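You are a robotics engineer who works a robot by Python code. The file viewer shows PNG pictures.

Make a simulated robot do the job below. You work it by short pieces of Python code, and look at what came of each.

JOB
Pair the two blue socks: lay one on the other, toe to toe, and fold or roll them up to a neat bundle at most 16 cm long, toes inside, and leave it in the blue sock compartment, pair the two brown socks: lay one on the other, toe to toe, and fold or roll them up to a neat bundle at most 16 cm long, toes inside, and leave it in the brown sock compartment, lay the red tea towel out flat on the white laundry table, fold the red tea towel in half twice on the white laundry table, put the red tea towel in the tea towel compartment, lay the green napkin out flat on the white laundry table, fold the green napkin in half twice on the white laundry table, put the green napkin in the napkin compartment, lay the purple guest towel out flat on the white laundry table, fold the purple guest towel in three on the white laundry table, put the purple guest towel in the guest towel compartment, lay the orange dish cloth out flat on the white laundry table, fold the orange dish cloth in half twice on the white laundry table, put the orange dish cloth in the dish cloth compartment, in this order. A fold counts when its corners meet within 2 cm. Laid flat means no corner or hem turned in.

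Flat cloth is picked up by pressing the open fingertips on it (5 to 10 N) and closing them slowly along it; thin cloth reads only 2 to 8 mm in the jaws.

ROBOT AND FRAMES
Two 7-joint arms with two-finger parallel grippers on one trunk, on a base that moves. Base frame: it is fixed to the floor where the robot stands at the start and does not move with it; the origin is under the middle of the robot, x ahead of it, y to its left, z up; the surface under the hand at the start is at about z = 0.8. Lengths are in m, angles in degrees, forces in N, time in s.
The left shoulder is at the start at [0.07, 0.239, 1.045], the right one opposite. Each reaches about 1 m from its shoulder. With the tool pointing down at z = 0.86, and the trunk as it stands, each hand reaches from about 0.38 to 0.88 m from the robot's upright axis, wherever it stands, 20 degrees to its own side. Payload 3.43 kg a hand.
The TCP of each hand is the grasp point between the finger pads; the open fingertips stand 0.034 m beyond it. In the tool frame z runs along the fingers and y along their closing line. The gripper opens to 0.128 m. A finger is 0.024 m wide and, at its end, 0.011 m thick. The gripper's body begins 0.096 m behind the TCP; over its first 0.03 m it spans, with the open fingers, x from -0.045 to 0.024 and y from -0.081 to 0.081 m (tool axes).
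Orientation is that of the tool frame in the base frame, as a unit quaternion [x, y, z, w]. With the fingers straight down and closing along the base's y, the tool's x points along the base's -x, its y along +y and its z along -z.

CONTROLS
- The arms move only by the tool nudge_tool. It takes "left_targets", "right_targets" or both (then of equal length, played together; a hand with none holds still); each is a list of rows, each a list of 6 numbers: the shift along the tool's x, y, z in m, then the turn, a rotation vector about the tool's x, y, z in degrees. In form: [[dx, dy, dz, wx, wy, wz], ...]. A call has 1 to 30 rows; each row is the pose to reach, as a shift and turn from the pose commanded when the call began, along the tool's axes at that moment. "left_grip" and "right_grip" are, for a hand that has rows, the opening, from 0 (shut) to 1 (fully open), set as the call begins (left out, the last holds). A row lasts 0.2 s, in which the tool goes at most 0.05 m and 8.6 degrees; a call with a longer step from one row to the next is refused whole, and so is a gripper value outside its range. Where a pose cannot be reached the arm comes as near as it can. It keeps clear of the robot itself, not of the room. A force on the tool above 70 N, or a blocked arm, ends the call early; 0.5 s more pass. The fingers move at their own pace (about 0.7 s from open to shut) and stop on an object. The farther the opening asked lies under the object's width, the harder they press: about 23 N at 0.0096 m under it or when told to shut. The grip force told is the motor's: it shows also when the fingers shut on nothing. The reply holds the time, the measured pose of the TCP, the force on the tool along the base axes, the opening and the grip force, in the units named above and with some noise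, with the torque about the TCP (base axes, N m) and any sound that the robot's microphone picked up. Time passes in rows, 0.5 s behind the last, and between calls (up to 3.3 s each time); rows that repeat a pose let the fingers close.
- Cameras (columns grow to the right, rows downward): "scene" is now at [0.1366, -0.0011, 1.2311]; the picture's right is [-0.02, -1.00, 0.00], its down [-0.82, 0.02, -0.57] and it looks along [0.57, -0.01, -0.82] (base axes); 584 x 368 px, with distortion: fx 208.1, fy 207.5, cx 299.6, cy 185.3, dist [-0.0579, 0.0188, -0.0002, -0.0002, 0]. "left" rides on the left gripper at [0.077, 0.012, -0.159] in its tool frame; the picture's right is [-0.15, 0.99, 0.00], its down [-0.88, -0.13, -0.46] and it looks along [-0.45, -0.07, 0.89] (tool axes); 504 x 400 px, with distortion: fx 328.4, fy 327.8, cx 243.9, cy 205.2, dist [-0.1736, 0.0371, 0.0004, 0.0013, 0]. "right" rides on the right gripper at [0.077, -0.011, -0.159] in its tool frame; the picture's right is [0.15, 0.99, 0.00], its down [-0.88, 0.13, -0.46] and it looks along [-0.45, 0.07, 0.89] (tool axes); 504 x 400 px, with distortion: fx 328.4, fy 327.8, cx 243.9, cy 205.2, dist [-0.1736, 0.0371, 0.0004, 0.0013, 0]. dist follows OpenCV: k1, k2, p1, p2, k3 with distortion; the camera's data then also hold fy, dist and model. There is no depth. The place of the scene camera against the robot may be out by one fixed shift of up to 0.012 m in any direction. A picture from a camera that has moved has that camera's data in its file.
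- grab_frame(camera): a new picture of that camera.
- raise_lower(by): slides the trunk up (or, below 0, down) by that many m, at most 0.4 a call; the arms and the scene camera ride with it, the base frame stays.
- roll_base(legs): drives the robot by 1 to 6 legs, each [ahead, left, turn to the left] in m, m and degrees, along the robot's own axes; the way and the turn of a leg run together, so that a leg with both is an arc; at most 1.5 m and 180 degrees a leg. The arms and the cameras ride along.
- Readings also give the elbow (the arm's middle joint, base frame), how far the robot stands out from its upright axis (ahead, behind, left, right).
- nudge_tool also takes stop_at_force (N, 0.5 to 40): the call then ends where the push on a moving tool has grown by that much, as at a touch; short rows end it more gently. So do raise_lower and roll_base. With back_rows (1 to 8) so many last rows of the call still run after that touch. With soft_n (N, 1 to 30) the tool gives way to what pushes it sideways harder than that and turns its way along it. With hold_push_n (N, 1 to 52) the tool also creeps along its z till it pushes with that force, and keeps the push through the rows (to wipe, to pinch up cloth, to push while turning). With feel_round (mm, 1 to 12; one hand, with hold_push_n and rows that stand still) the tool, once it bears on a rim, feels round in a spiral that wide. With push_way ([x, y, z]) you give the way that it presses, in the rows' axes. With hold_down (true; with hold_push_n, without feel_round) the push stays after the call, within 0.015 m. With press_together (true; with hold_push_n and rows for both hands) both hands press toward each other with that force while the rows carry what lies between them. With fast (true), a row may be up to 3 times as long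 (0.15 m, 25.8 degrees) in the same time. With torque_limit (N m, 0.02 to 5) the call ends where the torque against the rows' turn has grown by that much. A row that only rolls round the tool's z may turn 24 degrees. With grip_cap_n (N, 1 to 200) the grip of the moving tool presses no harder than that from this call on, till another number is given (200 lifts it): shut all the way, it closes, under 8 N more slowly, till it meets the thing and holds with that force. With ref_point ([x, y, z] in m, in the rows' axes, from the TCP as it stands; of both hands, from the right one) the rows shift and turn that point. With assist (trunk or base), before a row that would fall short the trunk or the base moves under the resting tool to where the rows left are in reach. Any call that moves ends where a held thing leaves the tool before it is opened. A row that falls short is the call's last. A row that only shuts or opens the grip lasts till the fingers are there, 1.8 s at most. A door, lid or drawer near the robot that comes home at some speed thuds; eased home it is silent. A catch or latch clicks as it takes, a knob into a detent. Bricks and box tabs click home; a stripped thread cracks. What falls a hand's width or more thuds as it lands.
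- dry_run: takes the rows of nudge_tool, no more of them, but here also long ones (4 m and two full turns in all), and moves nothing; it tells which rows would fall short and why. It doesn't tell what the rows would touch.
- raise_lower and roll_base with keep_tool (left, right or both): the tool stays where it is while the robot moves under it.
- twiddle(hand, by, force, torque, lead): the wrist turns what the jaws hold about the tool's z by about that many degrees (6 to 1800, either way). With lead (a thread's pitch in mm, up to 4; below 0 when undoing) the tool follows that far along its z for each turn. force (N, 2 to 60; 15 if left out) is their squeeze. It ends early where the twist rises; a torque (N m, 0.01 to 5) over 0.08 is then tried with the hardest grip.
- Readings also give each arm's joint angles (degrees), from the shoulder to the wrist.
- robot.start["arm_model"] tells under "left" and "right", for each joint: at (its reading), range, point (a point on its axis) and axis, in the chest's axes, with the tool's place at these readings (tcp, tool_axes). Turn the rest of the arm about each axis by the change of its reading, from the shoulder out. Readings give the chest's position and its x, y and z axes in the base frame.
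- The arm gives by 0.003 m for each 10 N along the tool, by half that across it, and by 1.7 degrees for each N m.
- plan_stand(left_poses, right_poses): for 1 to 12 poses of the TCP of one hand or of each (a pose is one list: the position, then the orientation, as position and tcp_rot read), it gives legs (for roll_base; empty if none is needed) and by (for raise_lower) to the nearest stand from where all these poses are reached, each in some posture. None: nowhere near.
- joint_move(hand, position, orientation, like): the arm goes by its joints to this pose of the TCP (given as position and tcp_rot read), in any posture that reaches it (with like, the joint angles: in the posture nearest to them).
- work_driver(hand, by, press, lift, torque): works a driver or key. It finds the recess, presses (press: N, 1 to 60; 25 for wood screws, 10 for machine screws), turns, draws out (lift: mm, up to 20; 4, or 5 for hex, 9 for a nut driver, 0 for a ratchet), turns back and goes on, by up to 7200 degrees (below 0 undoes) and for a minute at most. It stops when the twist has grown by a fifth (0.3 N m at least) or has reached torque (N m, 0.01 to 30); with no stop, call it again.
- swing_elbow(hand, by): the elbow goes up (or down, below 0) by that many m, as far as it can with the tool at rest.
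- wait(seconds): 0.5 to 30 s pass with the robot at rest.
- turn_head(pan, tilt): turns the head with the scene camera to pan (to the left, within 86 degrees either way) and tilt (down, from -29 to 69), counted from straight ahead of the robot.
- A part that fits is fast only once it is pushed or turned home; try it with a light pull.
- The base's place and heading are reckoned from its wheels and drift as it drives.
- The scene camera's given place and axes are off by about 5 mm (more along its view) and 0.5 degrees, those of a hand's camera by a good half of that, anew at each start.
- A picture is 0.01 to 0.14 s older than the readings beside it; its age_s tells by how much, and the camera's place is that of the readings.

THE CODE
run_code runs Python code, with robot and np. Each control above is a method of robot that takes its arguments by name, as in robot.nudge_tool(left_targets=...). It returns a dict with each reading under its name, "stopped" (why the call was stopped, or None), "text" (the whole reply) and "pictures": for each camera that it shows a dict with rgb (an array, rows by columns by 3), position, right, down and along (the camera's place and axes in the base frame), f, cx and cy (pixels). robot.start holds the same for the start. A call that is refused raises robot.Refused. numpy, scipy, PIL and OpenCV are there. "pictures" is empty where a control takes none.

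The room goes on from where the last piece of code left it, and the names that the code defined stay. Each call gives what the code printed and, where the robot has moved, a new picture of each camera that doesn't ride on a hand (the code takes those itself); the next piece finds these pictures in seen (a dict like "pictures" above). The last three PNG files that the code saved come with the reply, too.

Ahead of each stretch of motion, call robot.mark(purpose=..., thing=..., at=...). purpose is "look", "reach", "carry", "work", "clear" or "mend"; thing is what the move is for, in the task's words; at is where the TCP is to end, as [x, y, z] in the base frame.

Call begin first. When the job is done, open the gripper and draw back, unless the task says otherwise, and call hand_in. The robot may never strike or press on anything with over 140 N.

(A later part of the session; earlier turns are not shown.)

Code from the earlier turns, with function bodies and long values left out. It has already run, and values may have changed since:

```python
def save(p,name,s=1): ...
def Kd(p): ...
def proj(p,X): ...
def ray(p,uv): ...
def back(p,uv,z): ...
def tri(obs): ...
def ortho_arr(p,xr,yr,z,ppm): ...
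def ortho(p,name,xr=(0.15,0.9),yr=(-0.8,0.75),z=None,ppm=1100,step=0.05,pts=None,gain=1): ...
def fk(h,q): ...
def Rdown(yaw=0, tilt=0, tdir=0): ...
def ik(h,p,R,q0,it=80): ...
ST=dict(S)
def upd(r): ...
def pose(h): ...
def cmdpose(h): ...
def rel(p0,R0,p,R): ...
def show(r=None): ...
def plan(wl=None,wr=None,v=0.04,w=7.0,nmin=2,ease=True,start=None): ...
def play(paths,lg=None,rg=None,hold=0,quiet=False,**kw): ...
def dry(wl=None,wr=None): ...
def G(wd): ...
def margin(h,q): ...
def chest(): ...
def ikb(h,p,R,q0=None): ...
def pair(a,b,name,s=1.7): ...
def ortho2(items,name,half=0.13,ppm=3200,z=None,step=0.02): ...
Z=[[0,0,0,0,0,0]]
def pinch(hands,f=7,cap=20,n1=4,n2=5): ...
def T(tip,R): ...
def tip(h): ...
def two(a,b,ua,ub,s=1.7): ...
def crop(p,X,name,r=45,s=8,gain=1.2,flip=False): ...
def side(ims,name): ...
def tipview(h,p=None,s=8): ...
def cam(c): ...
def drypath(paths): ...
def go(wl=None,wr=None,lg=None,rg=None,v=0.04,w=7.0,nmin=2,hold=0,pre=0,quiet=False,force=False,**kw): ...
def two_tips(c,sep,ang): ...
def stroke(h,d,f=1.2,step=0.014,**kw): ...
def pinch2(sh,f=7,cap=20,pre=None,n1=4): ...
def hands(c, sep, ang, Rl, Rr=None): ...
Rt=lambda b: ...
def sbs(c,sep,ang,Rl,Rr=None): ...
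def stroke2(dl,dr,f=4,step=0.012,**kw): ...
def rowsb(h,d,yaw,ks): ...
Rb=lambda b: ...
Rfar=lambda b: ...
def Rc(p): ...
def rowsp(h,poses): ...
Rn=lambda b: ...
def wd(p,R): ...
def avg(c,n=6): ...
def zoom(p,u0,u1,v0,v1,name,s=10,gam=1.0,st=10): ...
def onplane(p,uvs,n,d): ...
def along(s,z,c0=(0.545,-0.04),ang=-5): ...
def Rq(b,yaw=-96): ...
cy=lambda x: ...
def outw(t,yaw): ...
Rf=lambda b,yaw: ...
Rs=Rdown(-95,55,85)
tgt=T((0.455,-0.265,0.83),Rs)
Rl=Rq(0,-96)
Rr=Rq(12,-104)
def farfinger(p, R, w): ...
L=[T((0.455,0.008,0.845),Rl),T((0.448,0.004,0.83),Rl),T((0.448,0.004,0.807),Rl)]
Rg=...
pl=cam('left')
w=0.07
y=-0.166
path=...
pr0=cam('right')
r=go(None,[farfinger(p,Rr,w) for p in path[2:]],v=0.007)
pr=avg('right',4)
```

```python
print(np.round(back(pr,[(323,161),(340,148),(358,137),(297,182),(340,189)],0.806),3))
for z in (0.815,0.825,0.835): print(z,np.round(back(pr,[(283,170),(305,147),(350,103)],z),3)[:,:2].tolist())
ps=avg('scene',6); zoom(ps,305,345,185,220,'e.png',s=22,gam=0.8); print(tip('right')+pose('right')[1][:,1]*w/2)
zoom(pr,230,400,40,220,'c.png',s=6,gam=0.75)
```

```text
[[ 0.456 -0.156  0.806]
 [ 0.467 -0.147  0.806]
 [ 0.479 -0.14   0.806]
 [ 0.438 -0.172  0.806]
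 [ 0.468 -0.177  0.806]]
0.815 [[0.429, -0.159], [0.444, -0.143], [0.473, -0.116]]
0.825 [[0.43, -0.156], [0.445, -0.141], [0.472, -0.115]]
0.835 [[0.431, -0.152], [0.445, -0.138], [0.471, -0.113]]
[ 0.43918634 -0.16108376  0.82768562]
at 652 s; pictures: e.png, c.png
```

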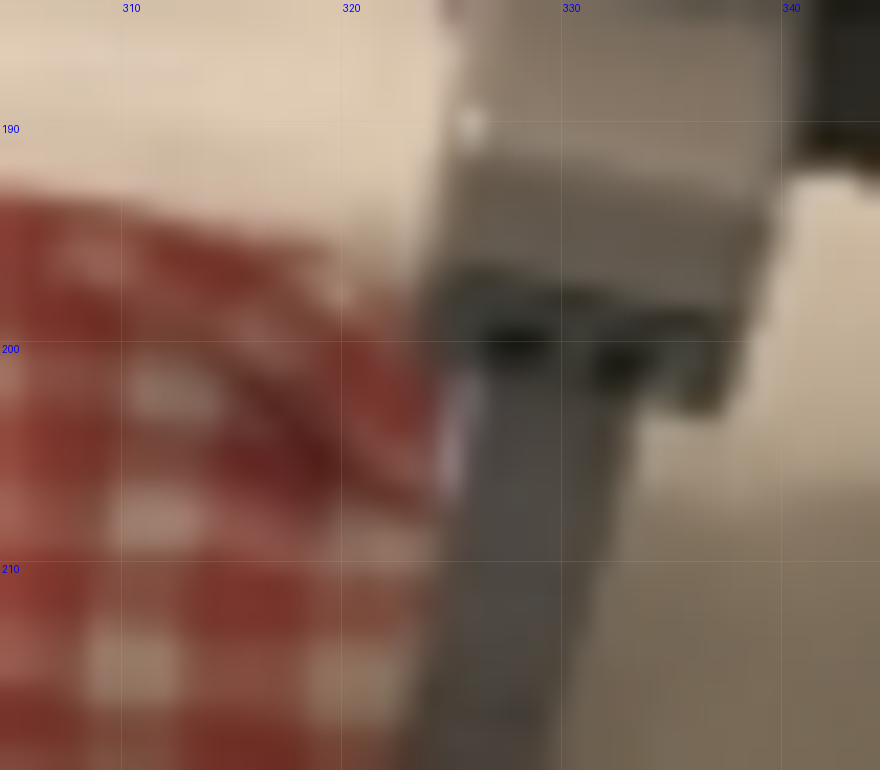

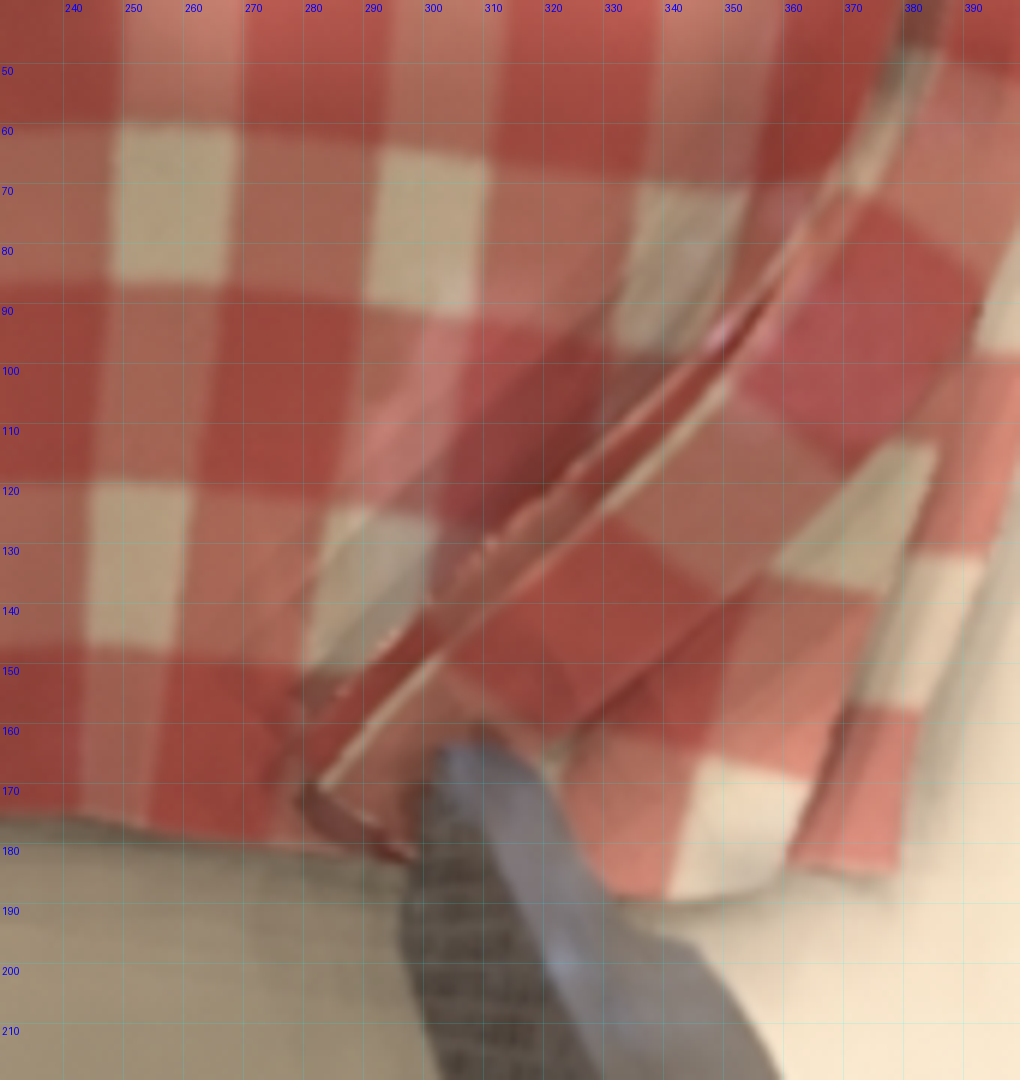

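```python
Rr2=Rq(0.5,-106)
robot.mark(purpose='mend',thing='red tea towel',at=[0.427,-0.158,0.838])
r=go(None,[farfinger((0.441,-0.162,0.817),Rq(7,-105),w),farfinger((0.443,-0.163,0.8065),Rr2,w)],v=0.008,w=3,quiet=True)
r=upd(robot.nudge_tool(right_targets=Z*3,hold_push_n=3)); print(ST['right_position'],ST['right_contact_force'],ST['right_torque'])
pr0=avg('right',3); zoom(pr0,230,400,40,220,'c.png',s=6,gam=0.75)
```

```text
[0.4092, -0.1533, 0.8411] [-0.7, 1.2, 2.4] [0.01, -0.04, -0.02]
at 654 s; pictures: scene, c.png
```

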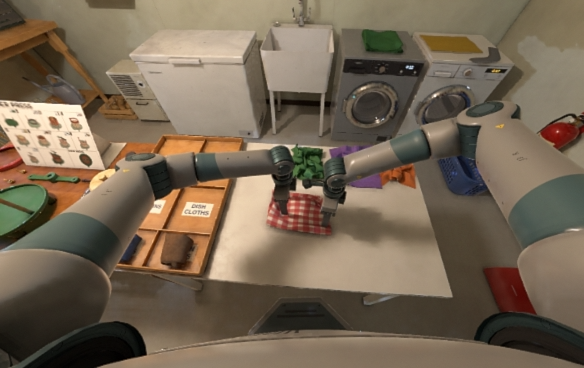

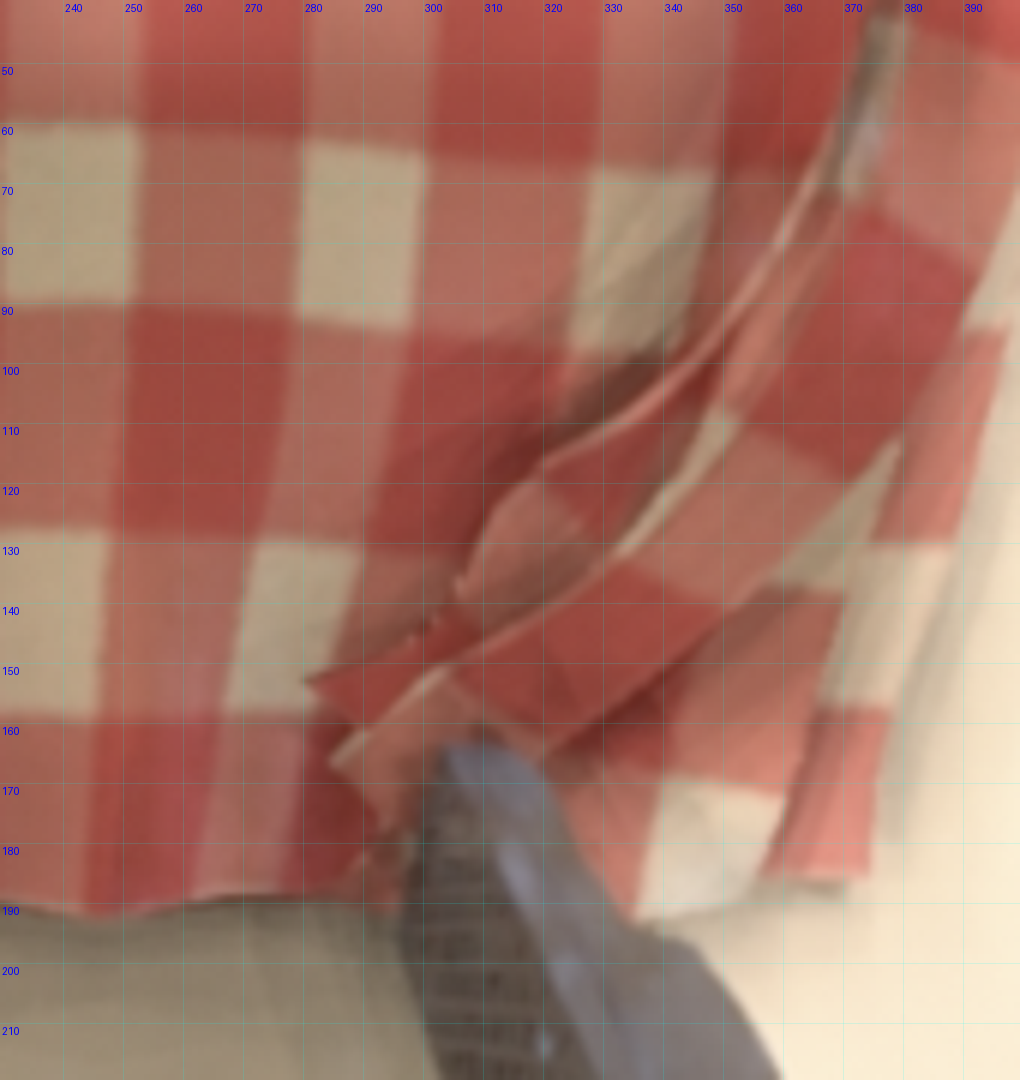

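```python
p0,R0=cmdpose('right')
Rt_=Rdown(-108,0.7,-18); pt=p0+np.array([0.0155,-0.007,0])
row=np.array(rel(p0,R0,pt,Rt_)); row[2]=0
r=upd(robot.nudge_tool(right_targets=[list(row*k) for k in(0.7,1,1,1)],hold_push_n=3,right_grip=G(0.102))); show(r); print(ST['right_torque'])
pr=avg('right',3); zoom(pr,230,400,40,220,'c.png',s=6,gam=0.75); ortho(pr,'o.png',xr=(0.30,0.54),yr=(-0.21,-0.06),ppm=4000,z=0.805,step=0.01)
```

```text
t 655.0 stopped: None | chest [-0.0852, -0.05, 1.3568] base [-0.0885, -0.0507, -0.4]
  left [0.4608, 0.0053, 0.8382] q [0.745, 0.667, -0.001, 0.001] F [-0.8, 0.1, 3.4] w 0.0634 gf 0.0 J [61.3, 21.2, -92.7, 91.8, 62.2, -78.2, -22.0]
  right [0.4239, -0.1597, 0.8386] q [0.809, 0.587, 0.002, 0.003] F [-1.3, -0.7, 2.8] w 0.1021 gf 0.2 J [78.4, 24.0, -120.2, 101.9, -110.9, 59.3, 14.5]
  >> right joints allow a turn about the tool's z of: [210.0, -190.0]
[0.07, 0.19, 0.01]
at 655 s; pictures: scene, c.png, o.png
```

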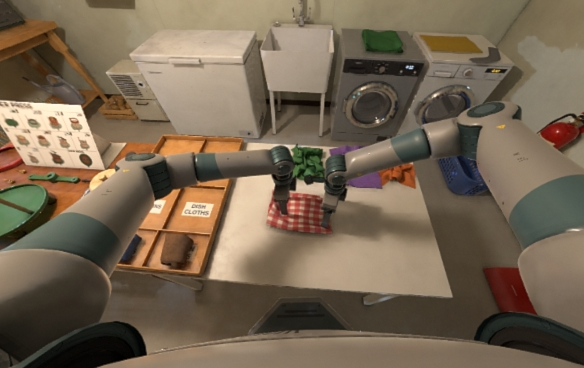

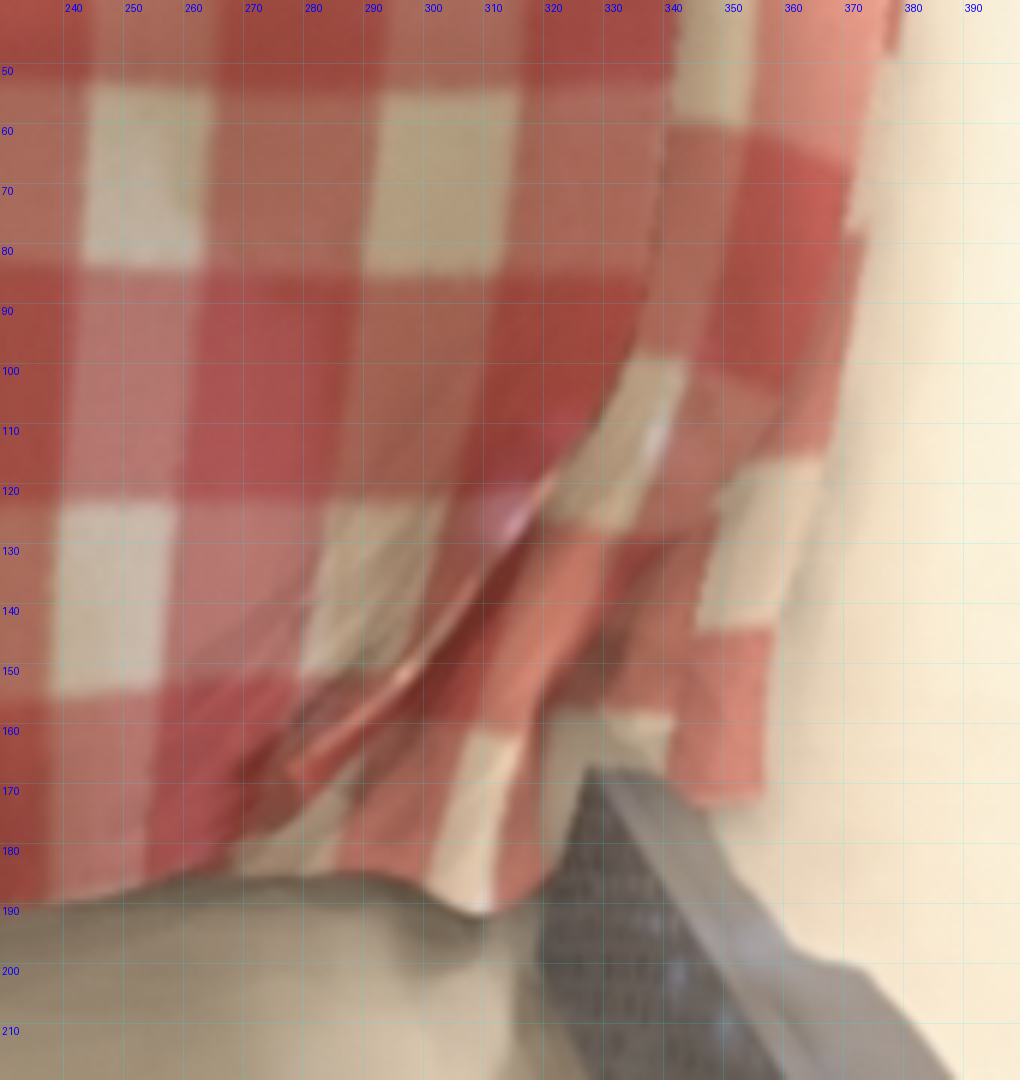

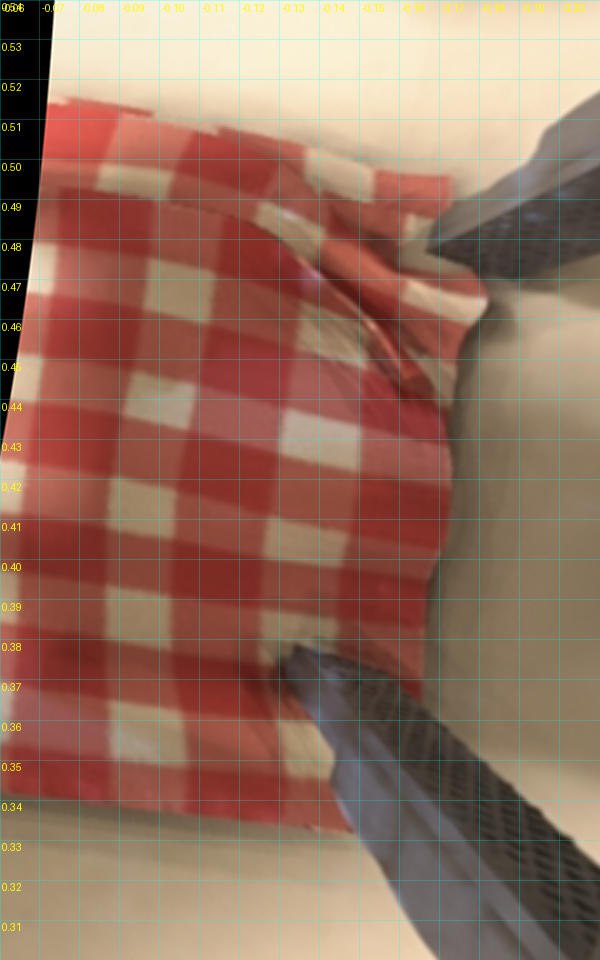

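```python
w=0.102; Rr=Rq(3.5,-106)
f0=tip('right')+pose('right')[1][:,1]*w/2; print(f0)
path=[(f0[0]+0.003,f0[1],0.814),(0.477,-0.170,0.826),(0.464,-0.168,0.826),(0.461,-0.168,0.817),(0.456,-0.167,0.8065)]
robot.mark(purpose='mend',thing='red tea towel',at=[0.41,-0.153,0.841])
r=go(None,[farfinger(p,Rr,w) for p in path],v=0.008,w=3,quiet=True)
r=upd(robot.nudge_tool(right_targets=Z*3,hold_push_n=4)); print(ST['right_position'],ST['right_contact_force'],ST['right_torque'])
pr=avg('right',3); zoom(pr,230,400,60,220,'c.png',s=6,gam=0.75)
```

```text
[ 0.47261287 -0.17560536  0.80496853]
[0.4092, -0.1533, 0.8421] [-0.3, -0.8, 2.5] [-0.02, -0.15, -0.02]
at 658 s; pictures: scene, c.png
```

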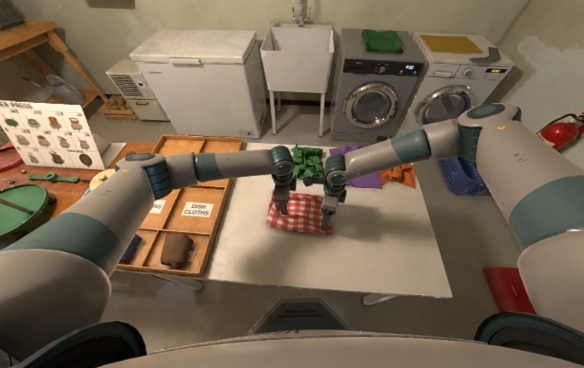

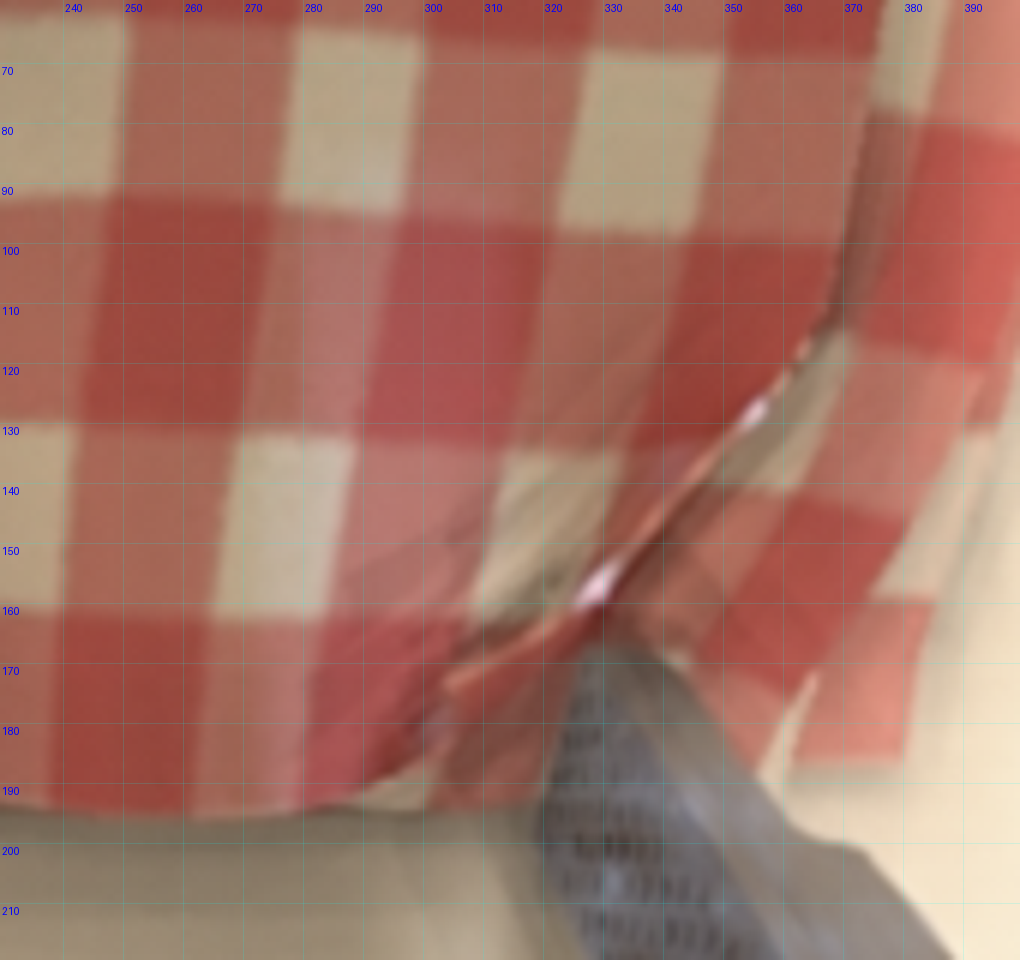

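```python
Rr=Rq(5,-110)
path=[(0.457,-0.167,0.82),(0.452,-0.166,0.838),(0.42,-0.158,0.838),(0.416,-0.156,0.82),(0.420,-0.157,0.8095),(0.445,-0.163,0.8085),(0.466,-0.168,0.807)]
robot.mark(purpose='mend',thing='red tea towel',at=[0.42,-0.151,0.845])
r=go(None,[farfinger(p,Rr,w) for p in path],v=0.011,w=3,quiet=True)
r=upd(robot.nudge_tool(right_targets=Z*3,hold_push_n=4)); print(ST['right_position'],ST['right_contact_force'],ST['right_torque'])
pr=avg('right',3); zoom(pr,230,400,60,220,'c.png',s=6,gam=0.75); ortho(pr,'o.png',xr=(0.30,0.54),yr=(-0.21,-0.06),ppm=4000,z=0.805,step=0.01)
```

```text
[0.419, -0.1526, 0.8448] [-1.4, 0.6, 2.3] [-0.03, -0.06, 0.01]
at 663 s; pictures: scene, c.png, o.png
```

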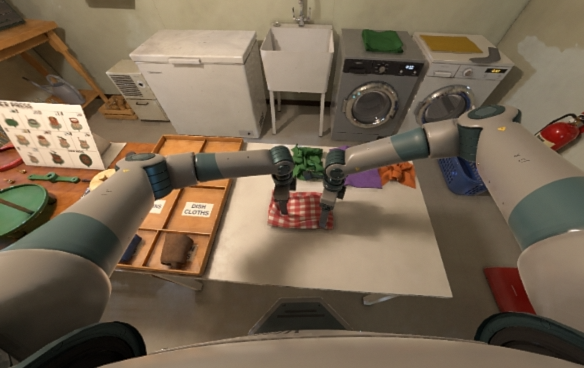

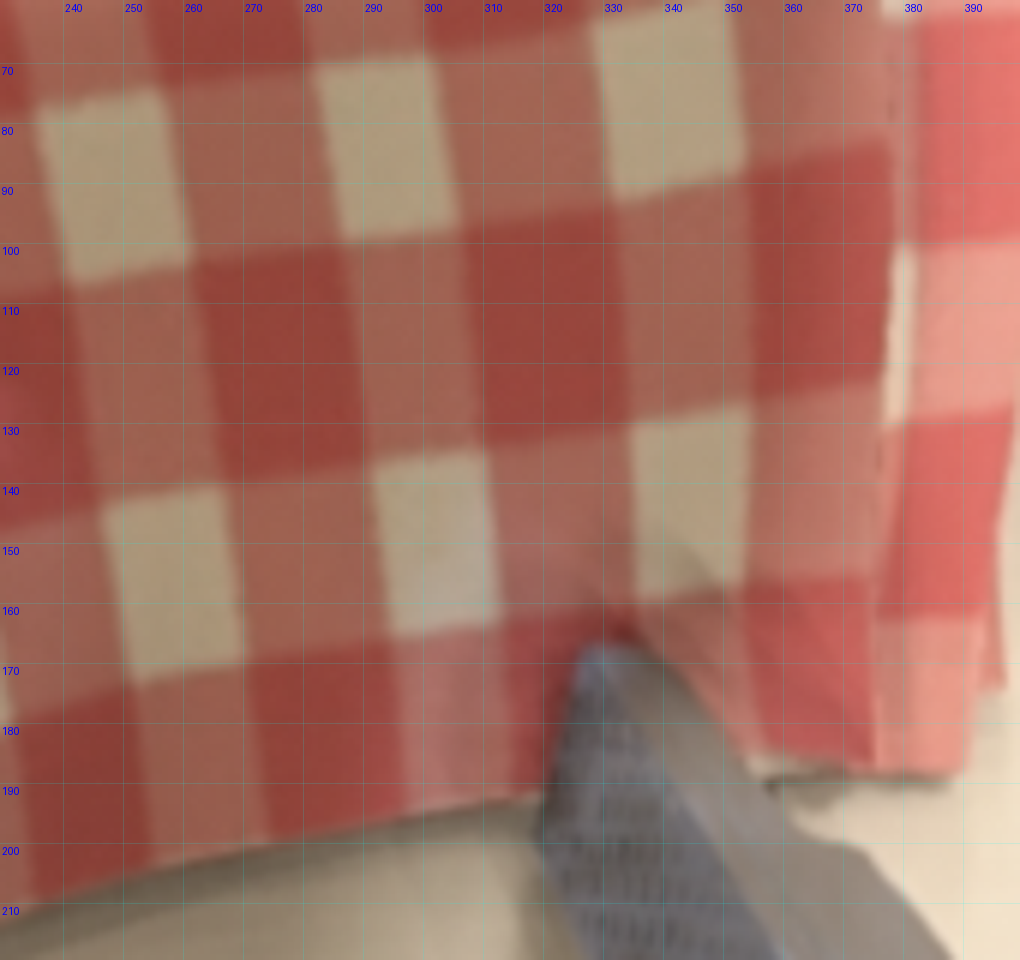

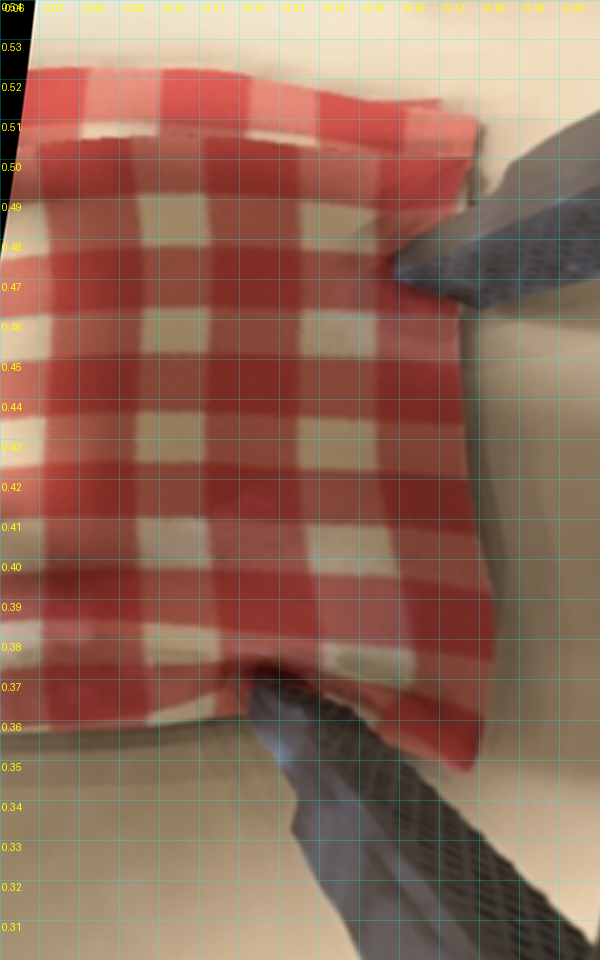

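```python
r=upd(robot.nudge_tool(right_targets=Z*2,hold_push_n=6,hold_down=True))
Rl=Rq(0,-96); t0=tip('left')
robot.mark(purpose='mend',thing='red tea towel',at=[0.475,0.043,0.839])
r=go([T(t0+[0.002,0.002,0.0045],Rl),T((0.472,0.022,0.8085),Rl),T((0.478,0.042,0.8085),Rl)],None,v=0.009,quiet=True)
r=upd(robot.nudge_tool(left_targets=Z*4,hold_push_n=6)); show(r)
pl=cam('left'); pr=cam('right'); pair(pl,pr,'h.png')
```

```text
t 665.8 stopped: None | chest [-0.0862, -0.0496, 1.3578] base [-0.0885, -0.0507, -0.4]
  left [0.478, 0.0423, 0.8382] q [0.742, 0.67, -0.001, 0.002] F [0.0, 0.8, 7.4] w 0.0637 gf 0.5 J [61.5, 24.8, -91.8, 90.8, 63.2, -76.9, -26.0]
  right [0.4202, -0.1504, 0.8431] q [0.819, 0.572, -0.023, -0.033] F [-1.2, 1.0, 5.0] w 0.102 gf 0.1 J [77.3, 24.3, -117.4, 99.3, -104.0, 59.7, 10.3]
  >> left joints allow a turn about the tool's z of: [150.0, -250.0]
at 666 s; pictures: scene, h.png
```

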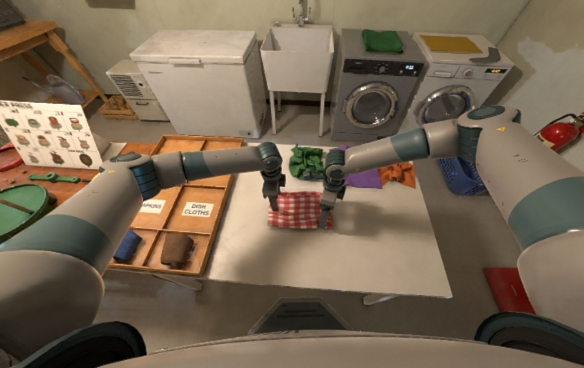

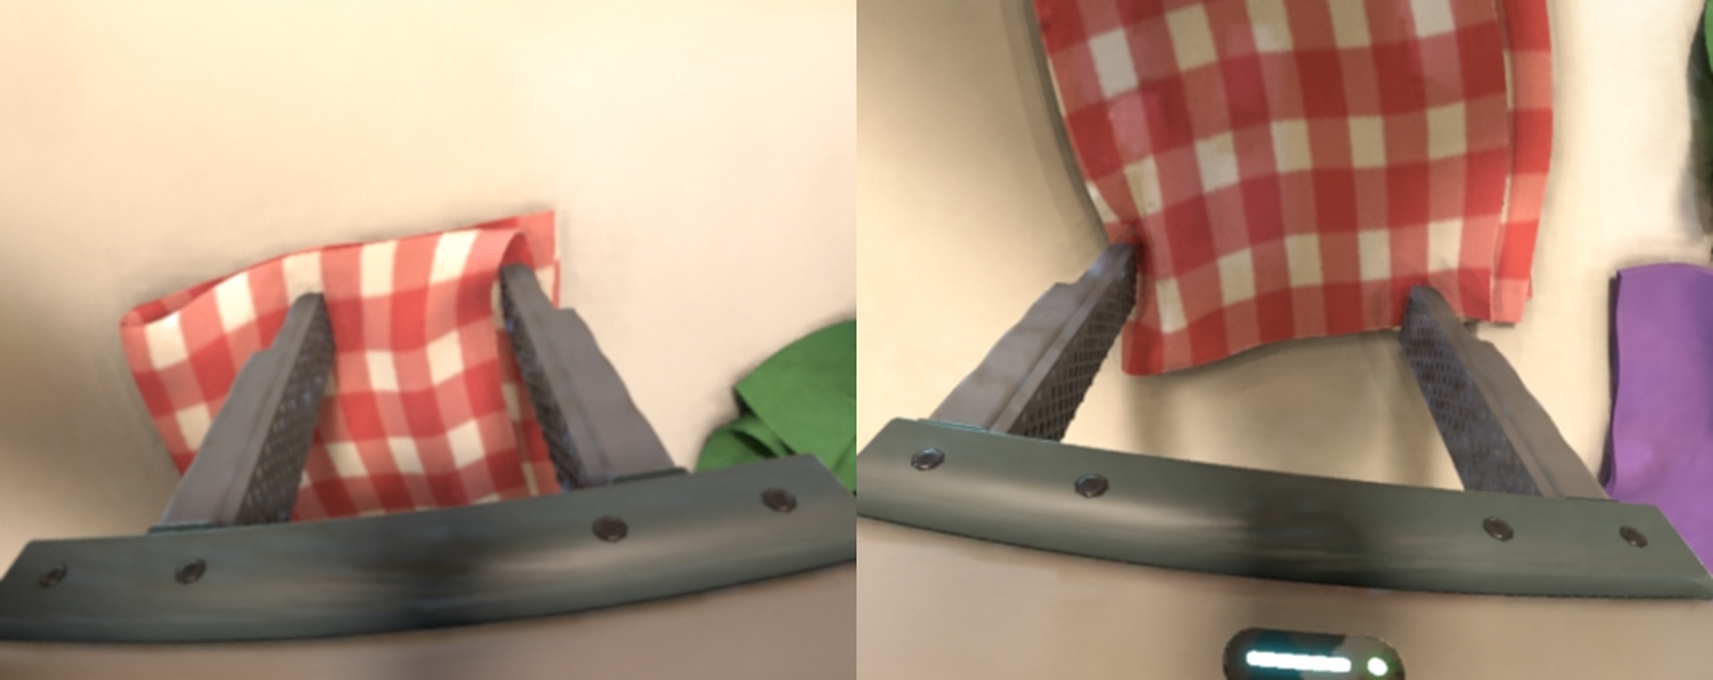

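```python
tl0=tip('left'); tr0=tip('right'); Rs=Rdown(-95,55,85); tgt=T((0.485,-0.27,0.83),Rs)
L=[T(tl0+[0.001,0,0.005],Rl),T(tl0+[0.012,-0.002,0.012],Rl),T(tl0+[0.016,-0.002,0.04],Rl),T((0.50,0.05,0.88),Rl)]
Rg=[T(tr0+[0,0,0.006],Rr),T(tr0+[0,0,0.025],Rr),T((0.45,-0.20,0.865),Rdown(-102,20,90)),tgt]
robot.mark(purpose='clear',thing='red tea towel',at=[float(v) for v in tgt[0]])
r=go(L,Rg,v=0.03,w=8)
pl=cam('left'); pr=avg('right',6); zoom(pr,90,330,30,140,'c.png',s=7,gam=0.65); pair(pl,pr,'h.png')
```

```text
t 668.9 stopped: None | chest [-0.0849, -0.0507, 1.357] base [-0.0885, -0.0508, -0.4]
  left [0.501, 0.0505, 0.9114] q [0.742, 0.67, 0.0, -0.006] F [-0.5, 0.2, -0.9] w 0.0636 gf 0.0 J [67.2, 26.3, -88.4, 93.8, 69.0, -83.4, -27.0]
  right [0.482, -0.2997, 0.8473] q [0.655, 0.598, 0.338, -0.314] F [0.3, -0.7, -0.1] w 0.1021 gf 0.0 J [47.4, 51.1, -81.1, 76.6, -43.3, 47.3, -99.8]
  >> left joints allow a turn about the tool's z of: [150.0, -220.0] / right joints allow a turn about the tool's z of: [310.0, -80.0]
at 669 s; pictures: scene, c.png, h.png
```

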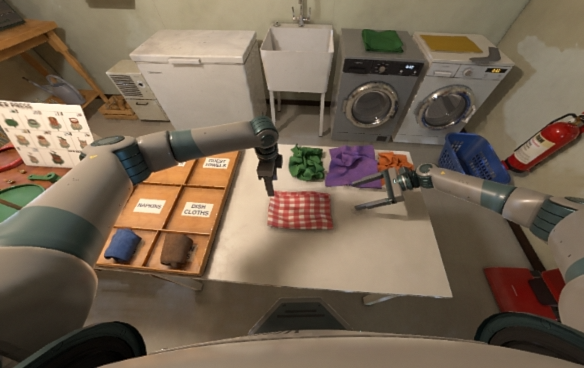

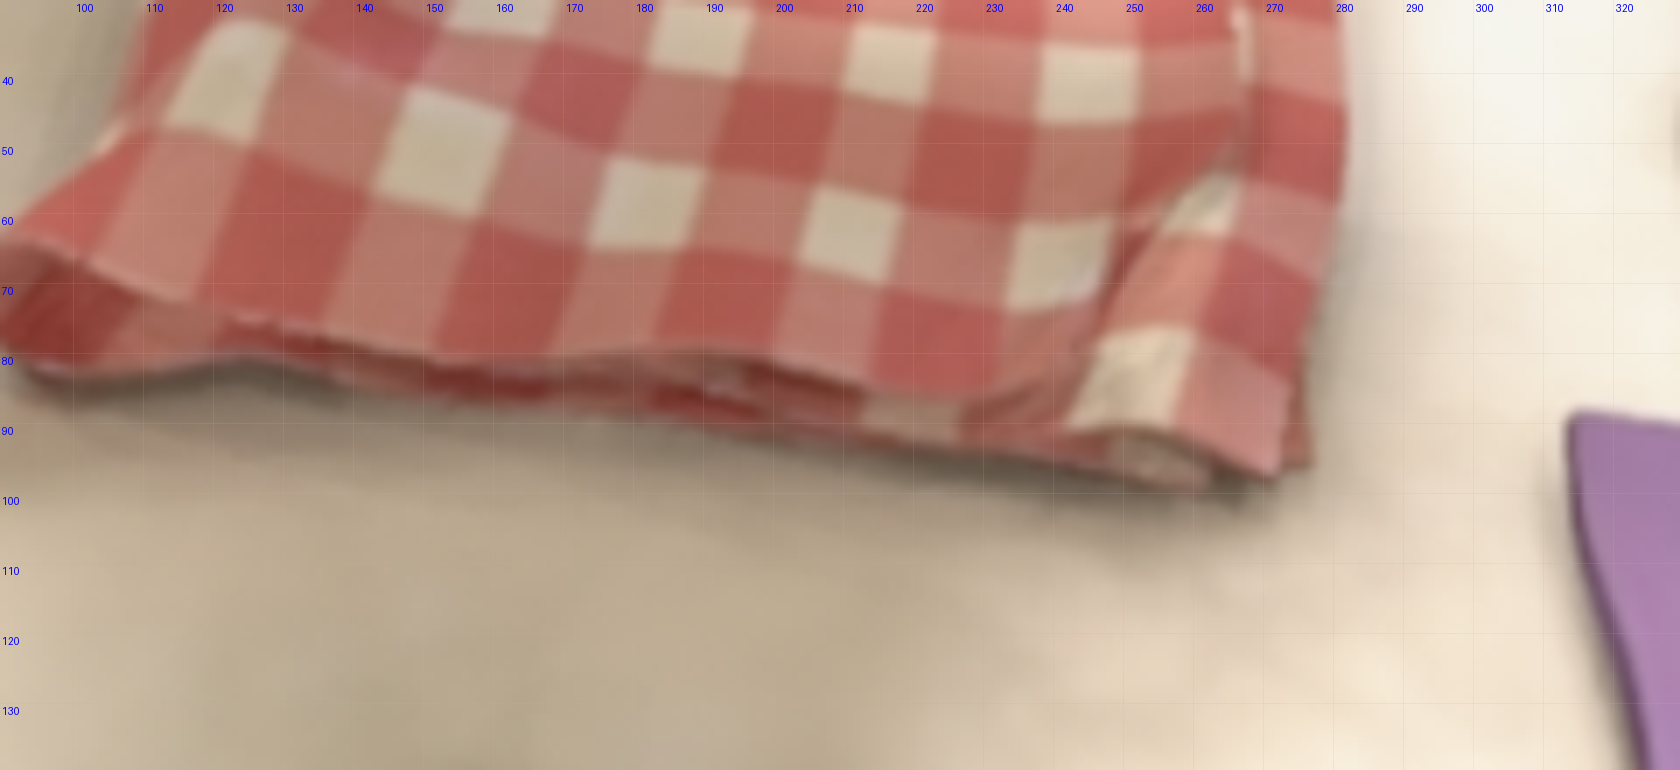

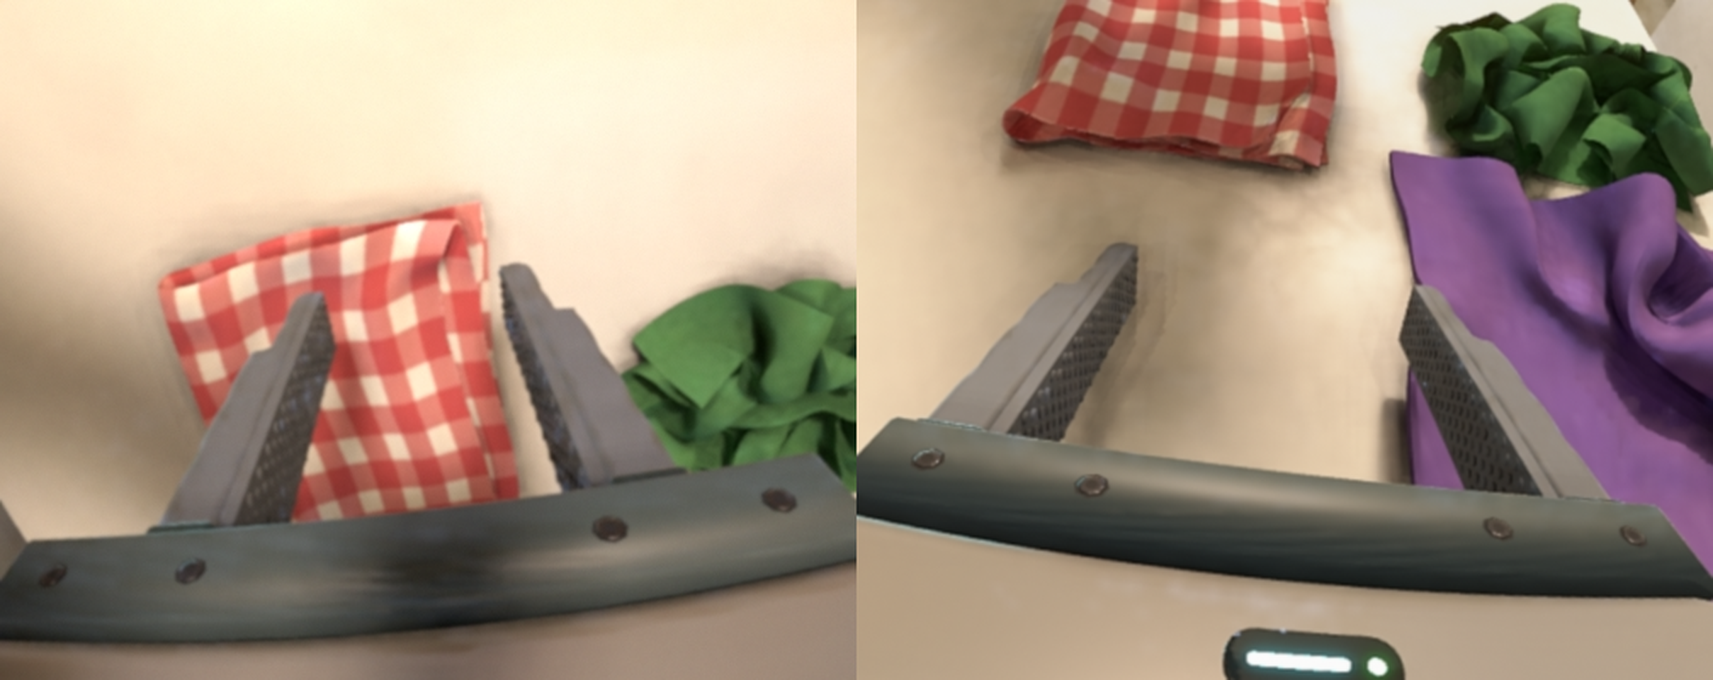

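```python
Rr=Rdown(-135); u=np.array([0.707,-0.707,0]); c=np.array([0.4795,-0.1585,0])
P=lambda s,z: T(c+s*u+[0,0,z],Rr)
robot.mark(purpose='mend',thing='red tea towel',at=[0.4795,-0.1585,0.838])
r=go([T((0.49,0.09,0.89),Rl)]*3,[T((0.455,-0.19,0.875),Rdown(-115,22,90)),P(-0.03,0.85),P(-0.03,0.835)],rg=G(0.029),v=0.035,w=8,quiet=True)
pr0=avg('right',3)
r=go(None,[P(-0.03,0.819),P(-0.012,0.815),P(0,0.812),P(0,0.8065)],v=0.01,quiet=True)
r=upd(robot.nudge_tool(right_targets=Z*3,hold_push_n=6)); print(ST['right_position'],ST['right_contact_force'],ST['right_torque'])
pr=avg('right',3); side([zoom(pr0,210,350,90,230,None,s=6,gam=0.75),zoom(pr,190,330,90,230,None,s=6,gam=0.75)],'c.png')
```

```text
[0.4787, -0.1593, 0.8386] [0.1, 0.4, 4.6] [-0.03, 0.01, -0.03]
at 675 s; pictures: scene, c.png
```

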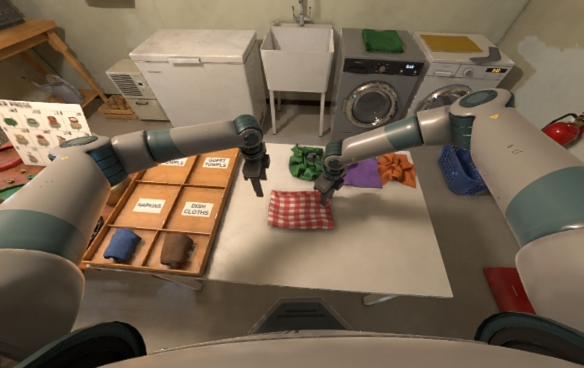

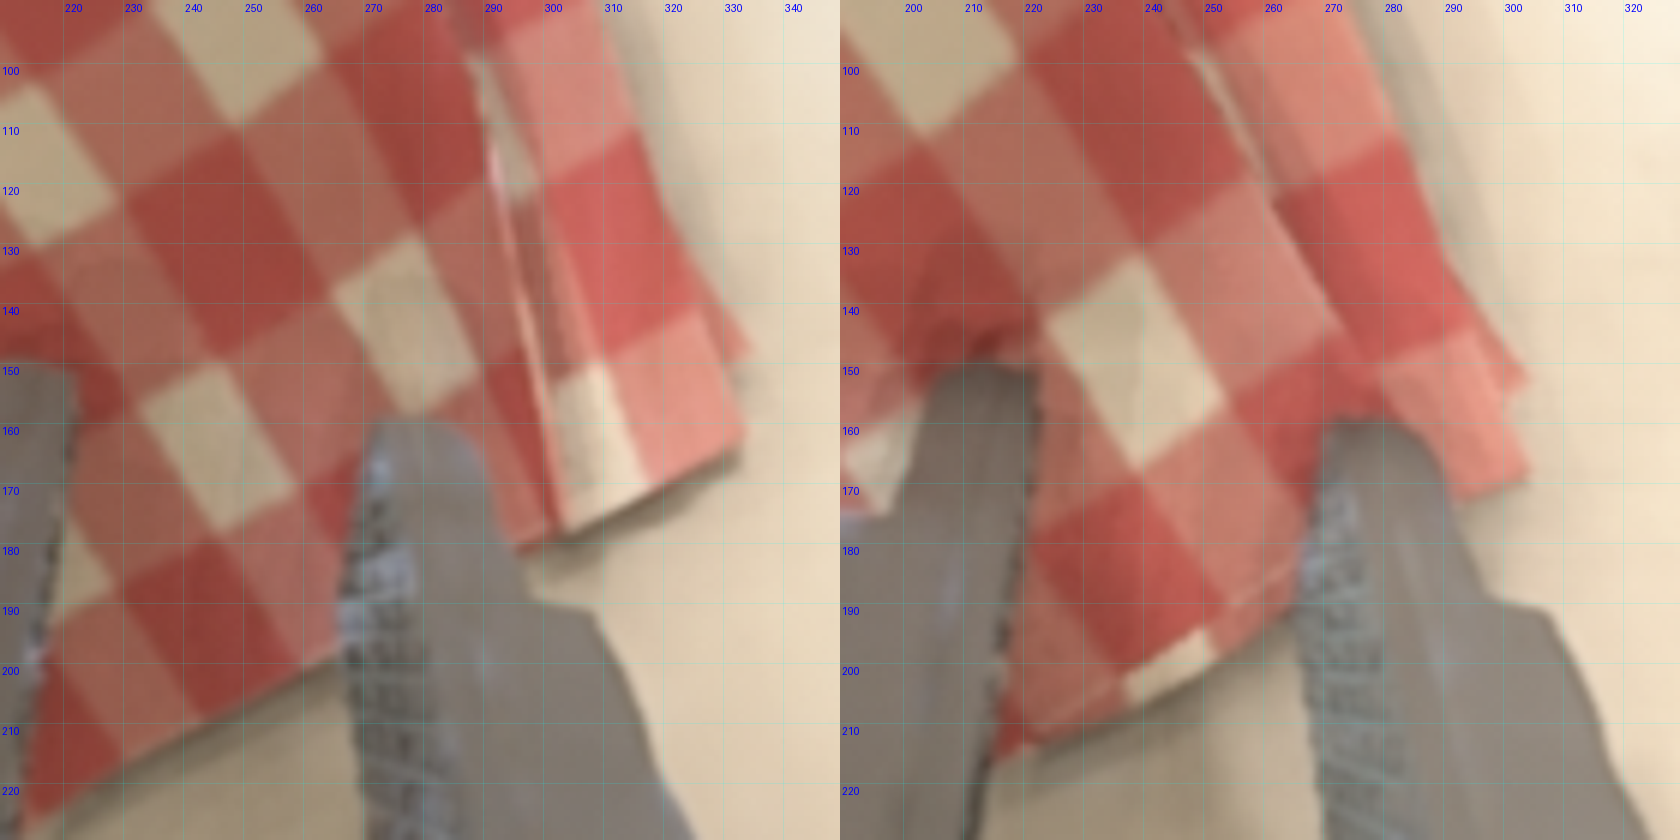

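```python
r=upd(robot.nudge_tool(right_targets=Z*3,hold_push_n=6,right_grip=G(0.012),grip_cap_n=20)); print(ST['right_width'],ST['right_contact_force'])
pr0=avg('right',3)
r=upd(robot.nudge_tool(right_targets=Z*3,hold_push_n=5,right_grip=G(0.031))); print(ST['right_width'],ST['right_contact_force'])
pr1=avg('right',3)
t0=tip('right')
robot.mark(purpose='clear',thing='red tea towel',at=[0.47,-0.17,0.89])
r=go(None,[T(t0+[0,0,0.012],Rr),T(t0+[-0.012,0.004,0.045],Rr)],v=0.015)
pr=avg('right',3); side([zoom(pr0,200,320,90,230,None,s=5,gam=0.75),zoom(pr1,200,320,90,230,None,s=5,gam=0.75),zoom(pr,220,340,70,210,None,s=5,gam=0.75)],'c.png')
```

```text
0.0124 [-0.3, 0.7, 6.7]
0.0311 [0.7, -0.1, 4.2]
t 679.3 stopped: None | chest [-0.0844, -0.0497, 1.3541] base [-0.0885, -0.0507, -0.4]
  left [0.4905, 0.0897, 0.9256] q [0.742, 0.67, 0.001, 0.001] F [0.3, -0.4, -0.3] w 0.0636 gf 0.1 J [68.4, 32.2, -88.5, 99.6, 69.9, -83.0, -27.1]
  right [0.4668, -0.1542, 0.8852] q [0.923, 0.385, 0.001, 0.001] F [0.1, 1.0, 0.5] w 0.0311 gf 0.0 J [85.4, 22.2, -121.6, 98.7, -101.0, 57.9, 35.4]
  >> right joints allow a turn about the tool's z of: [140.0, -200.0]
at 679 s; pictures: scene, c.png
```

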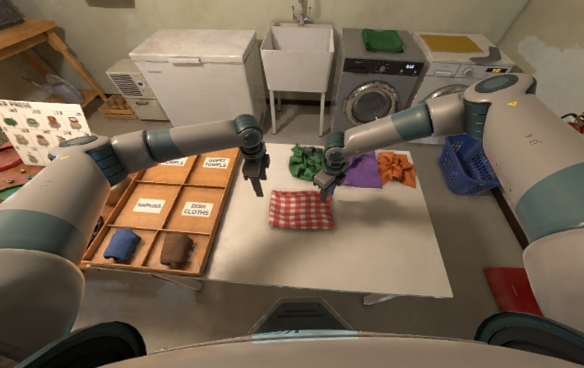

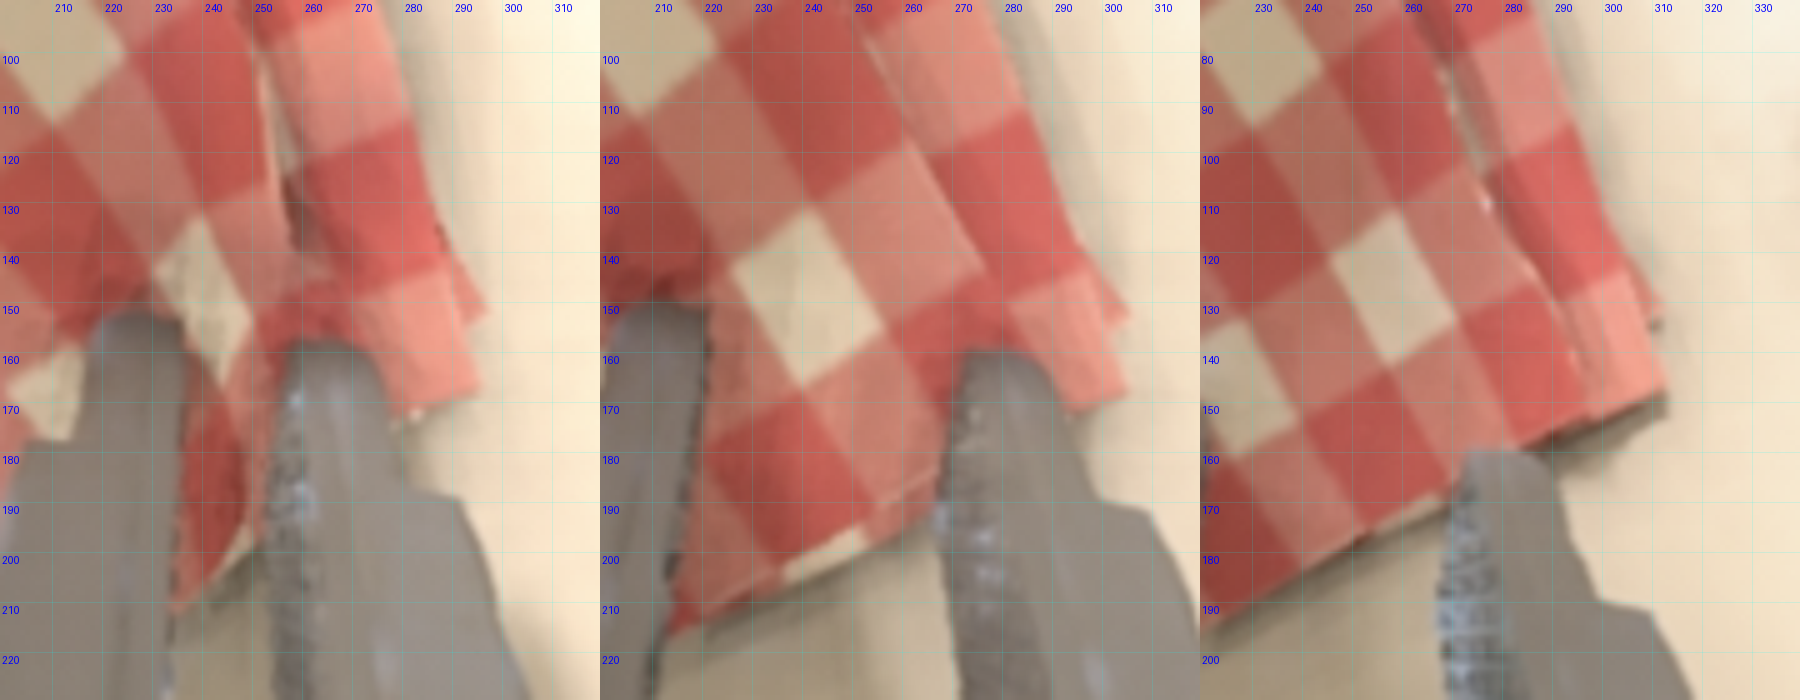

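```python
pr=avg('right',8); zoom(pr,255,330,110,180,'c.png',s=14,gam=0.7)
print(np.round(back(pr,[(297,155)],0.811),3),np.round(back(pr,[(313,147.5)],0.806),3),np.round(back(pr,[(311.5,132)],0.802),3))
ps=cam('scene'); ortho(ps,'o.png',xr=(0.2,0.9),yr=(-0.25,0.72),ppm=1500)
```

```text
[[ 0.499 -0.179  0.811]] [[ 0.512 -0.183  0.806]] [[ 0.517 -0.174  0.802]]
at 679 s; pictures: c.png, o.png
```

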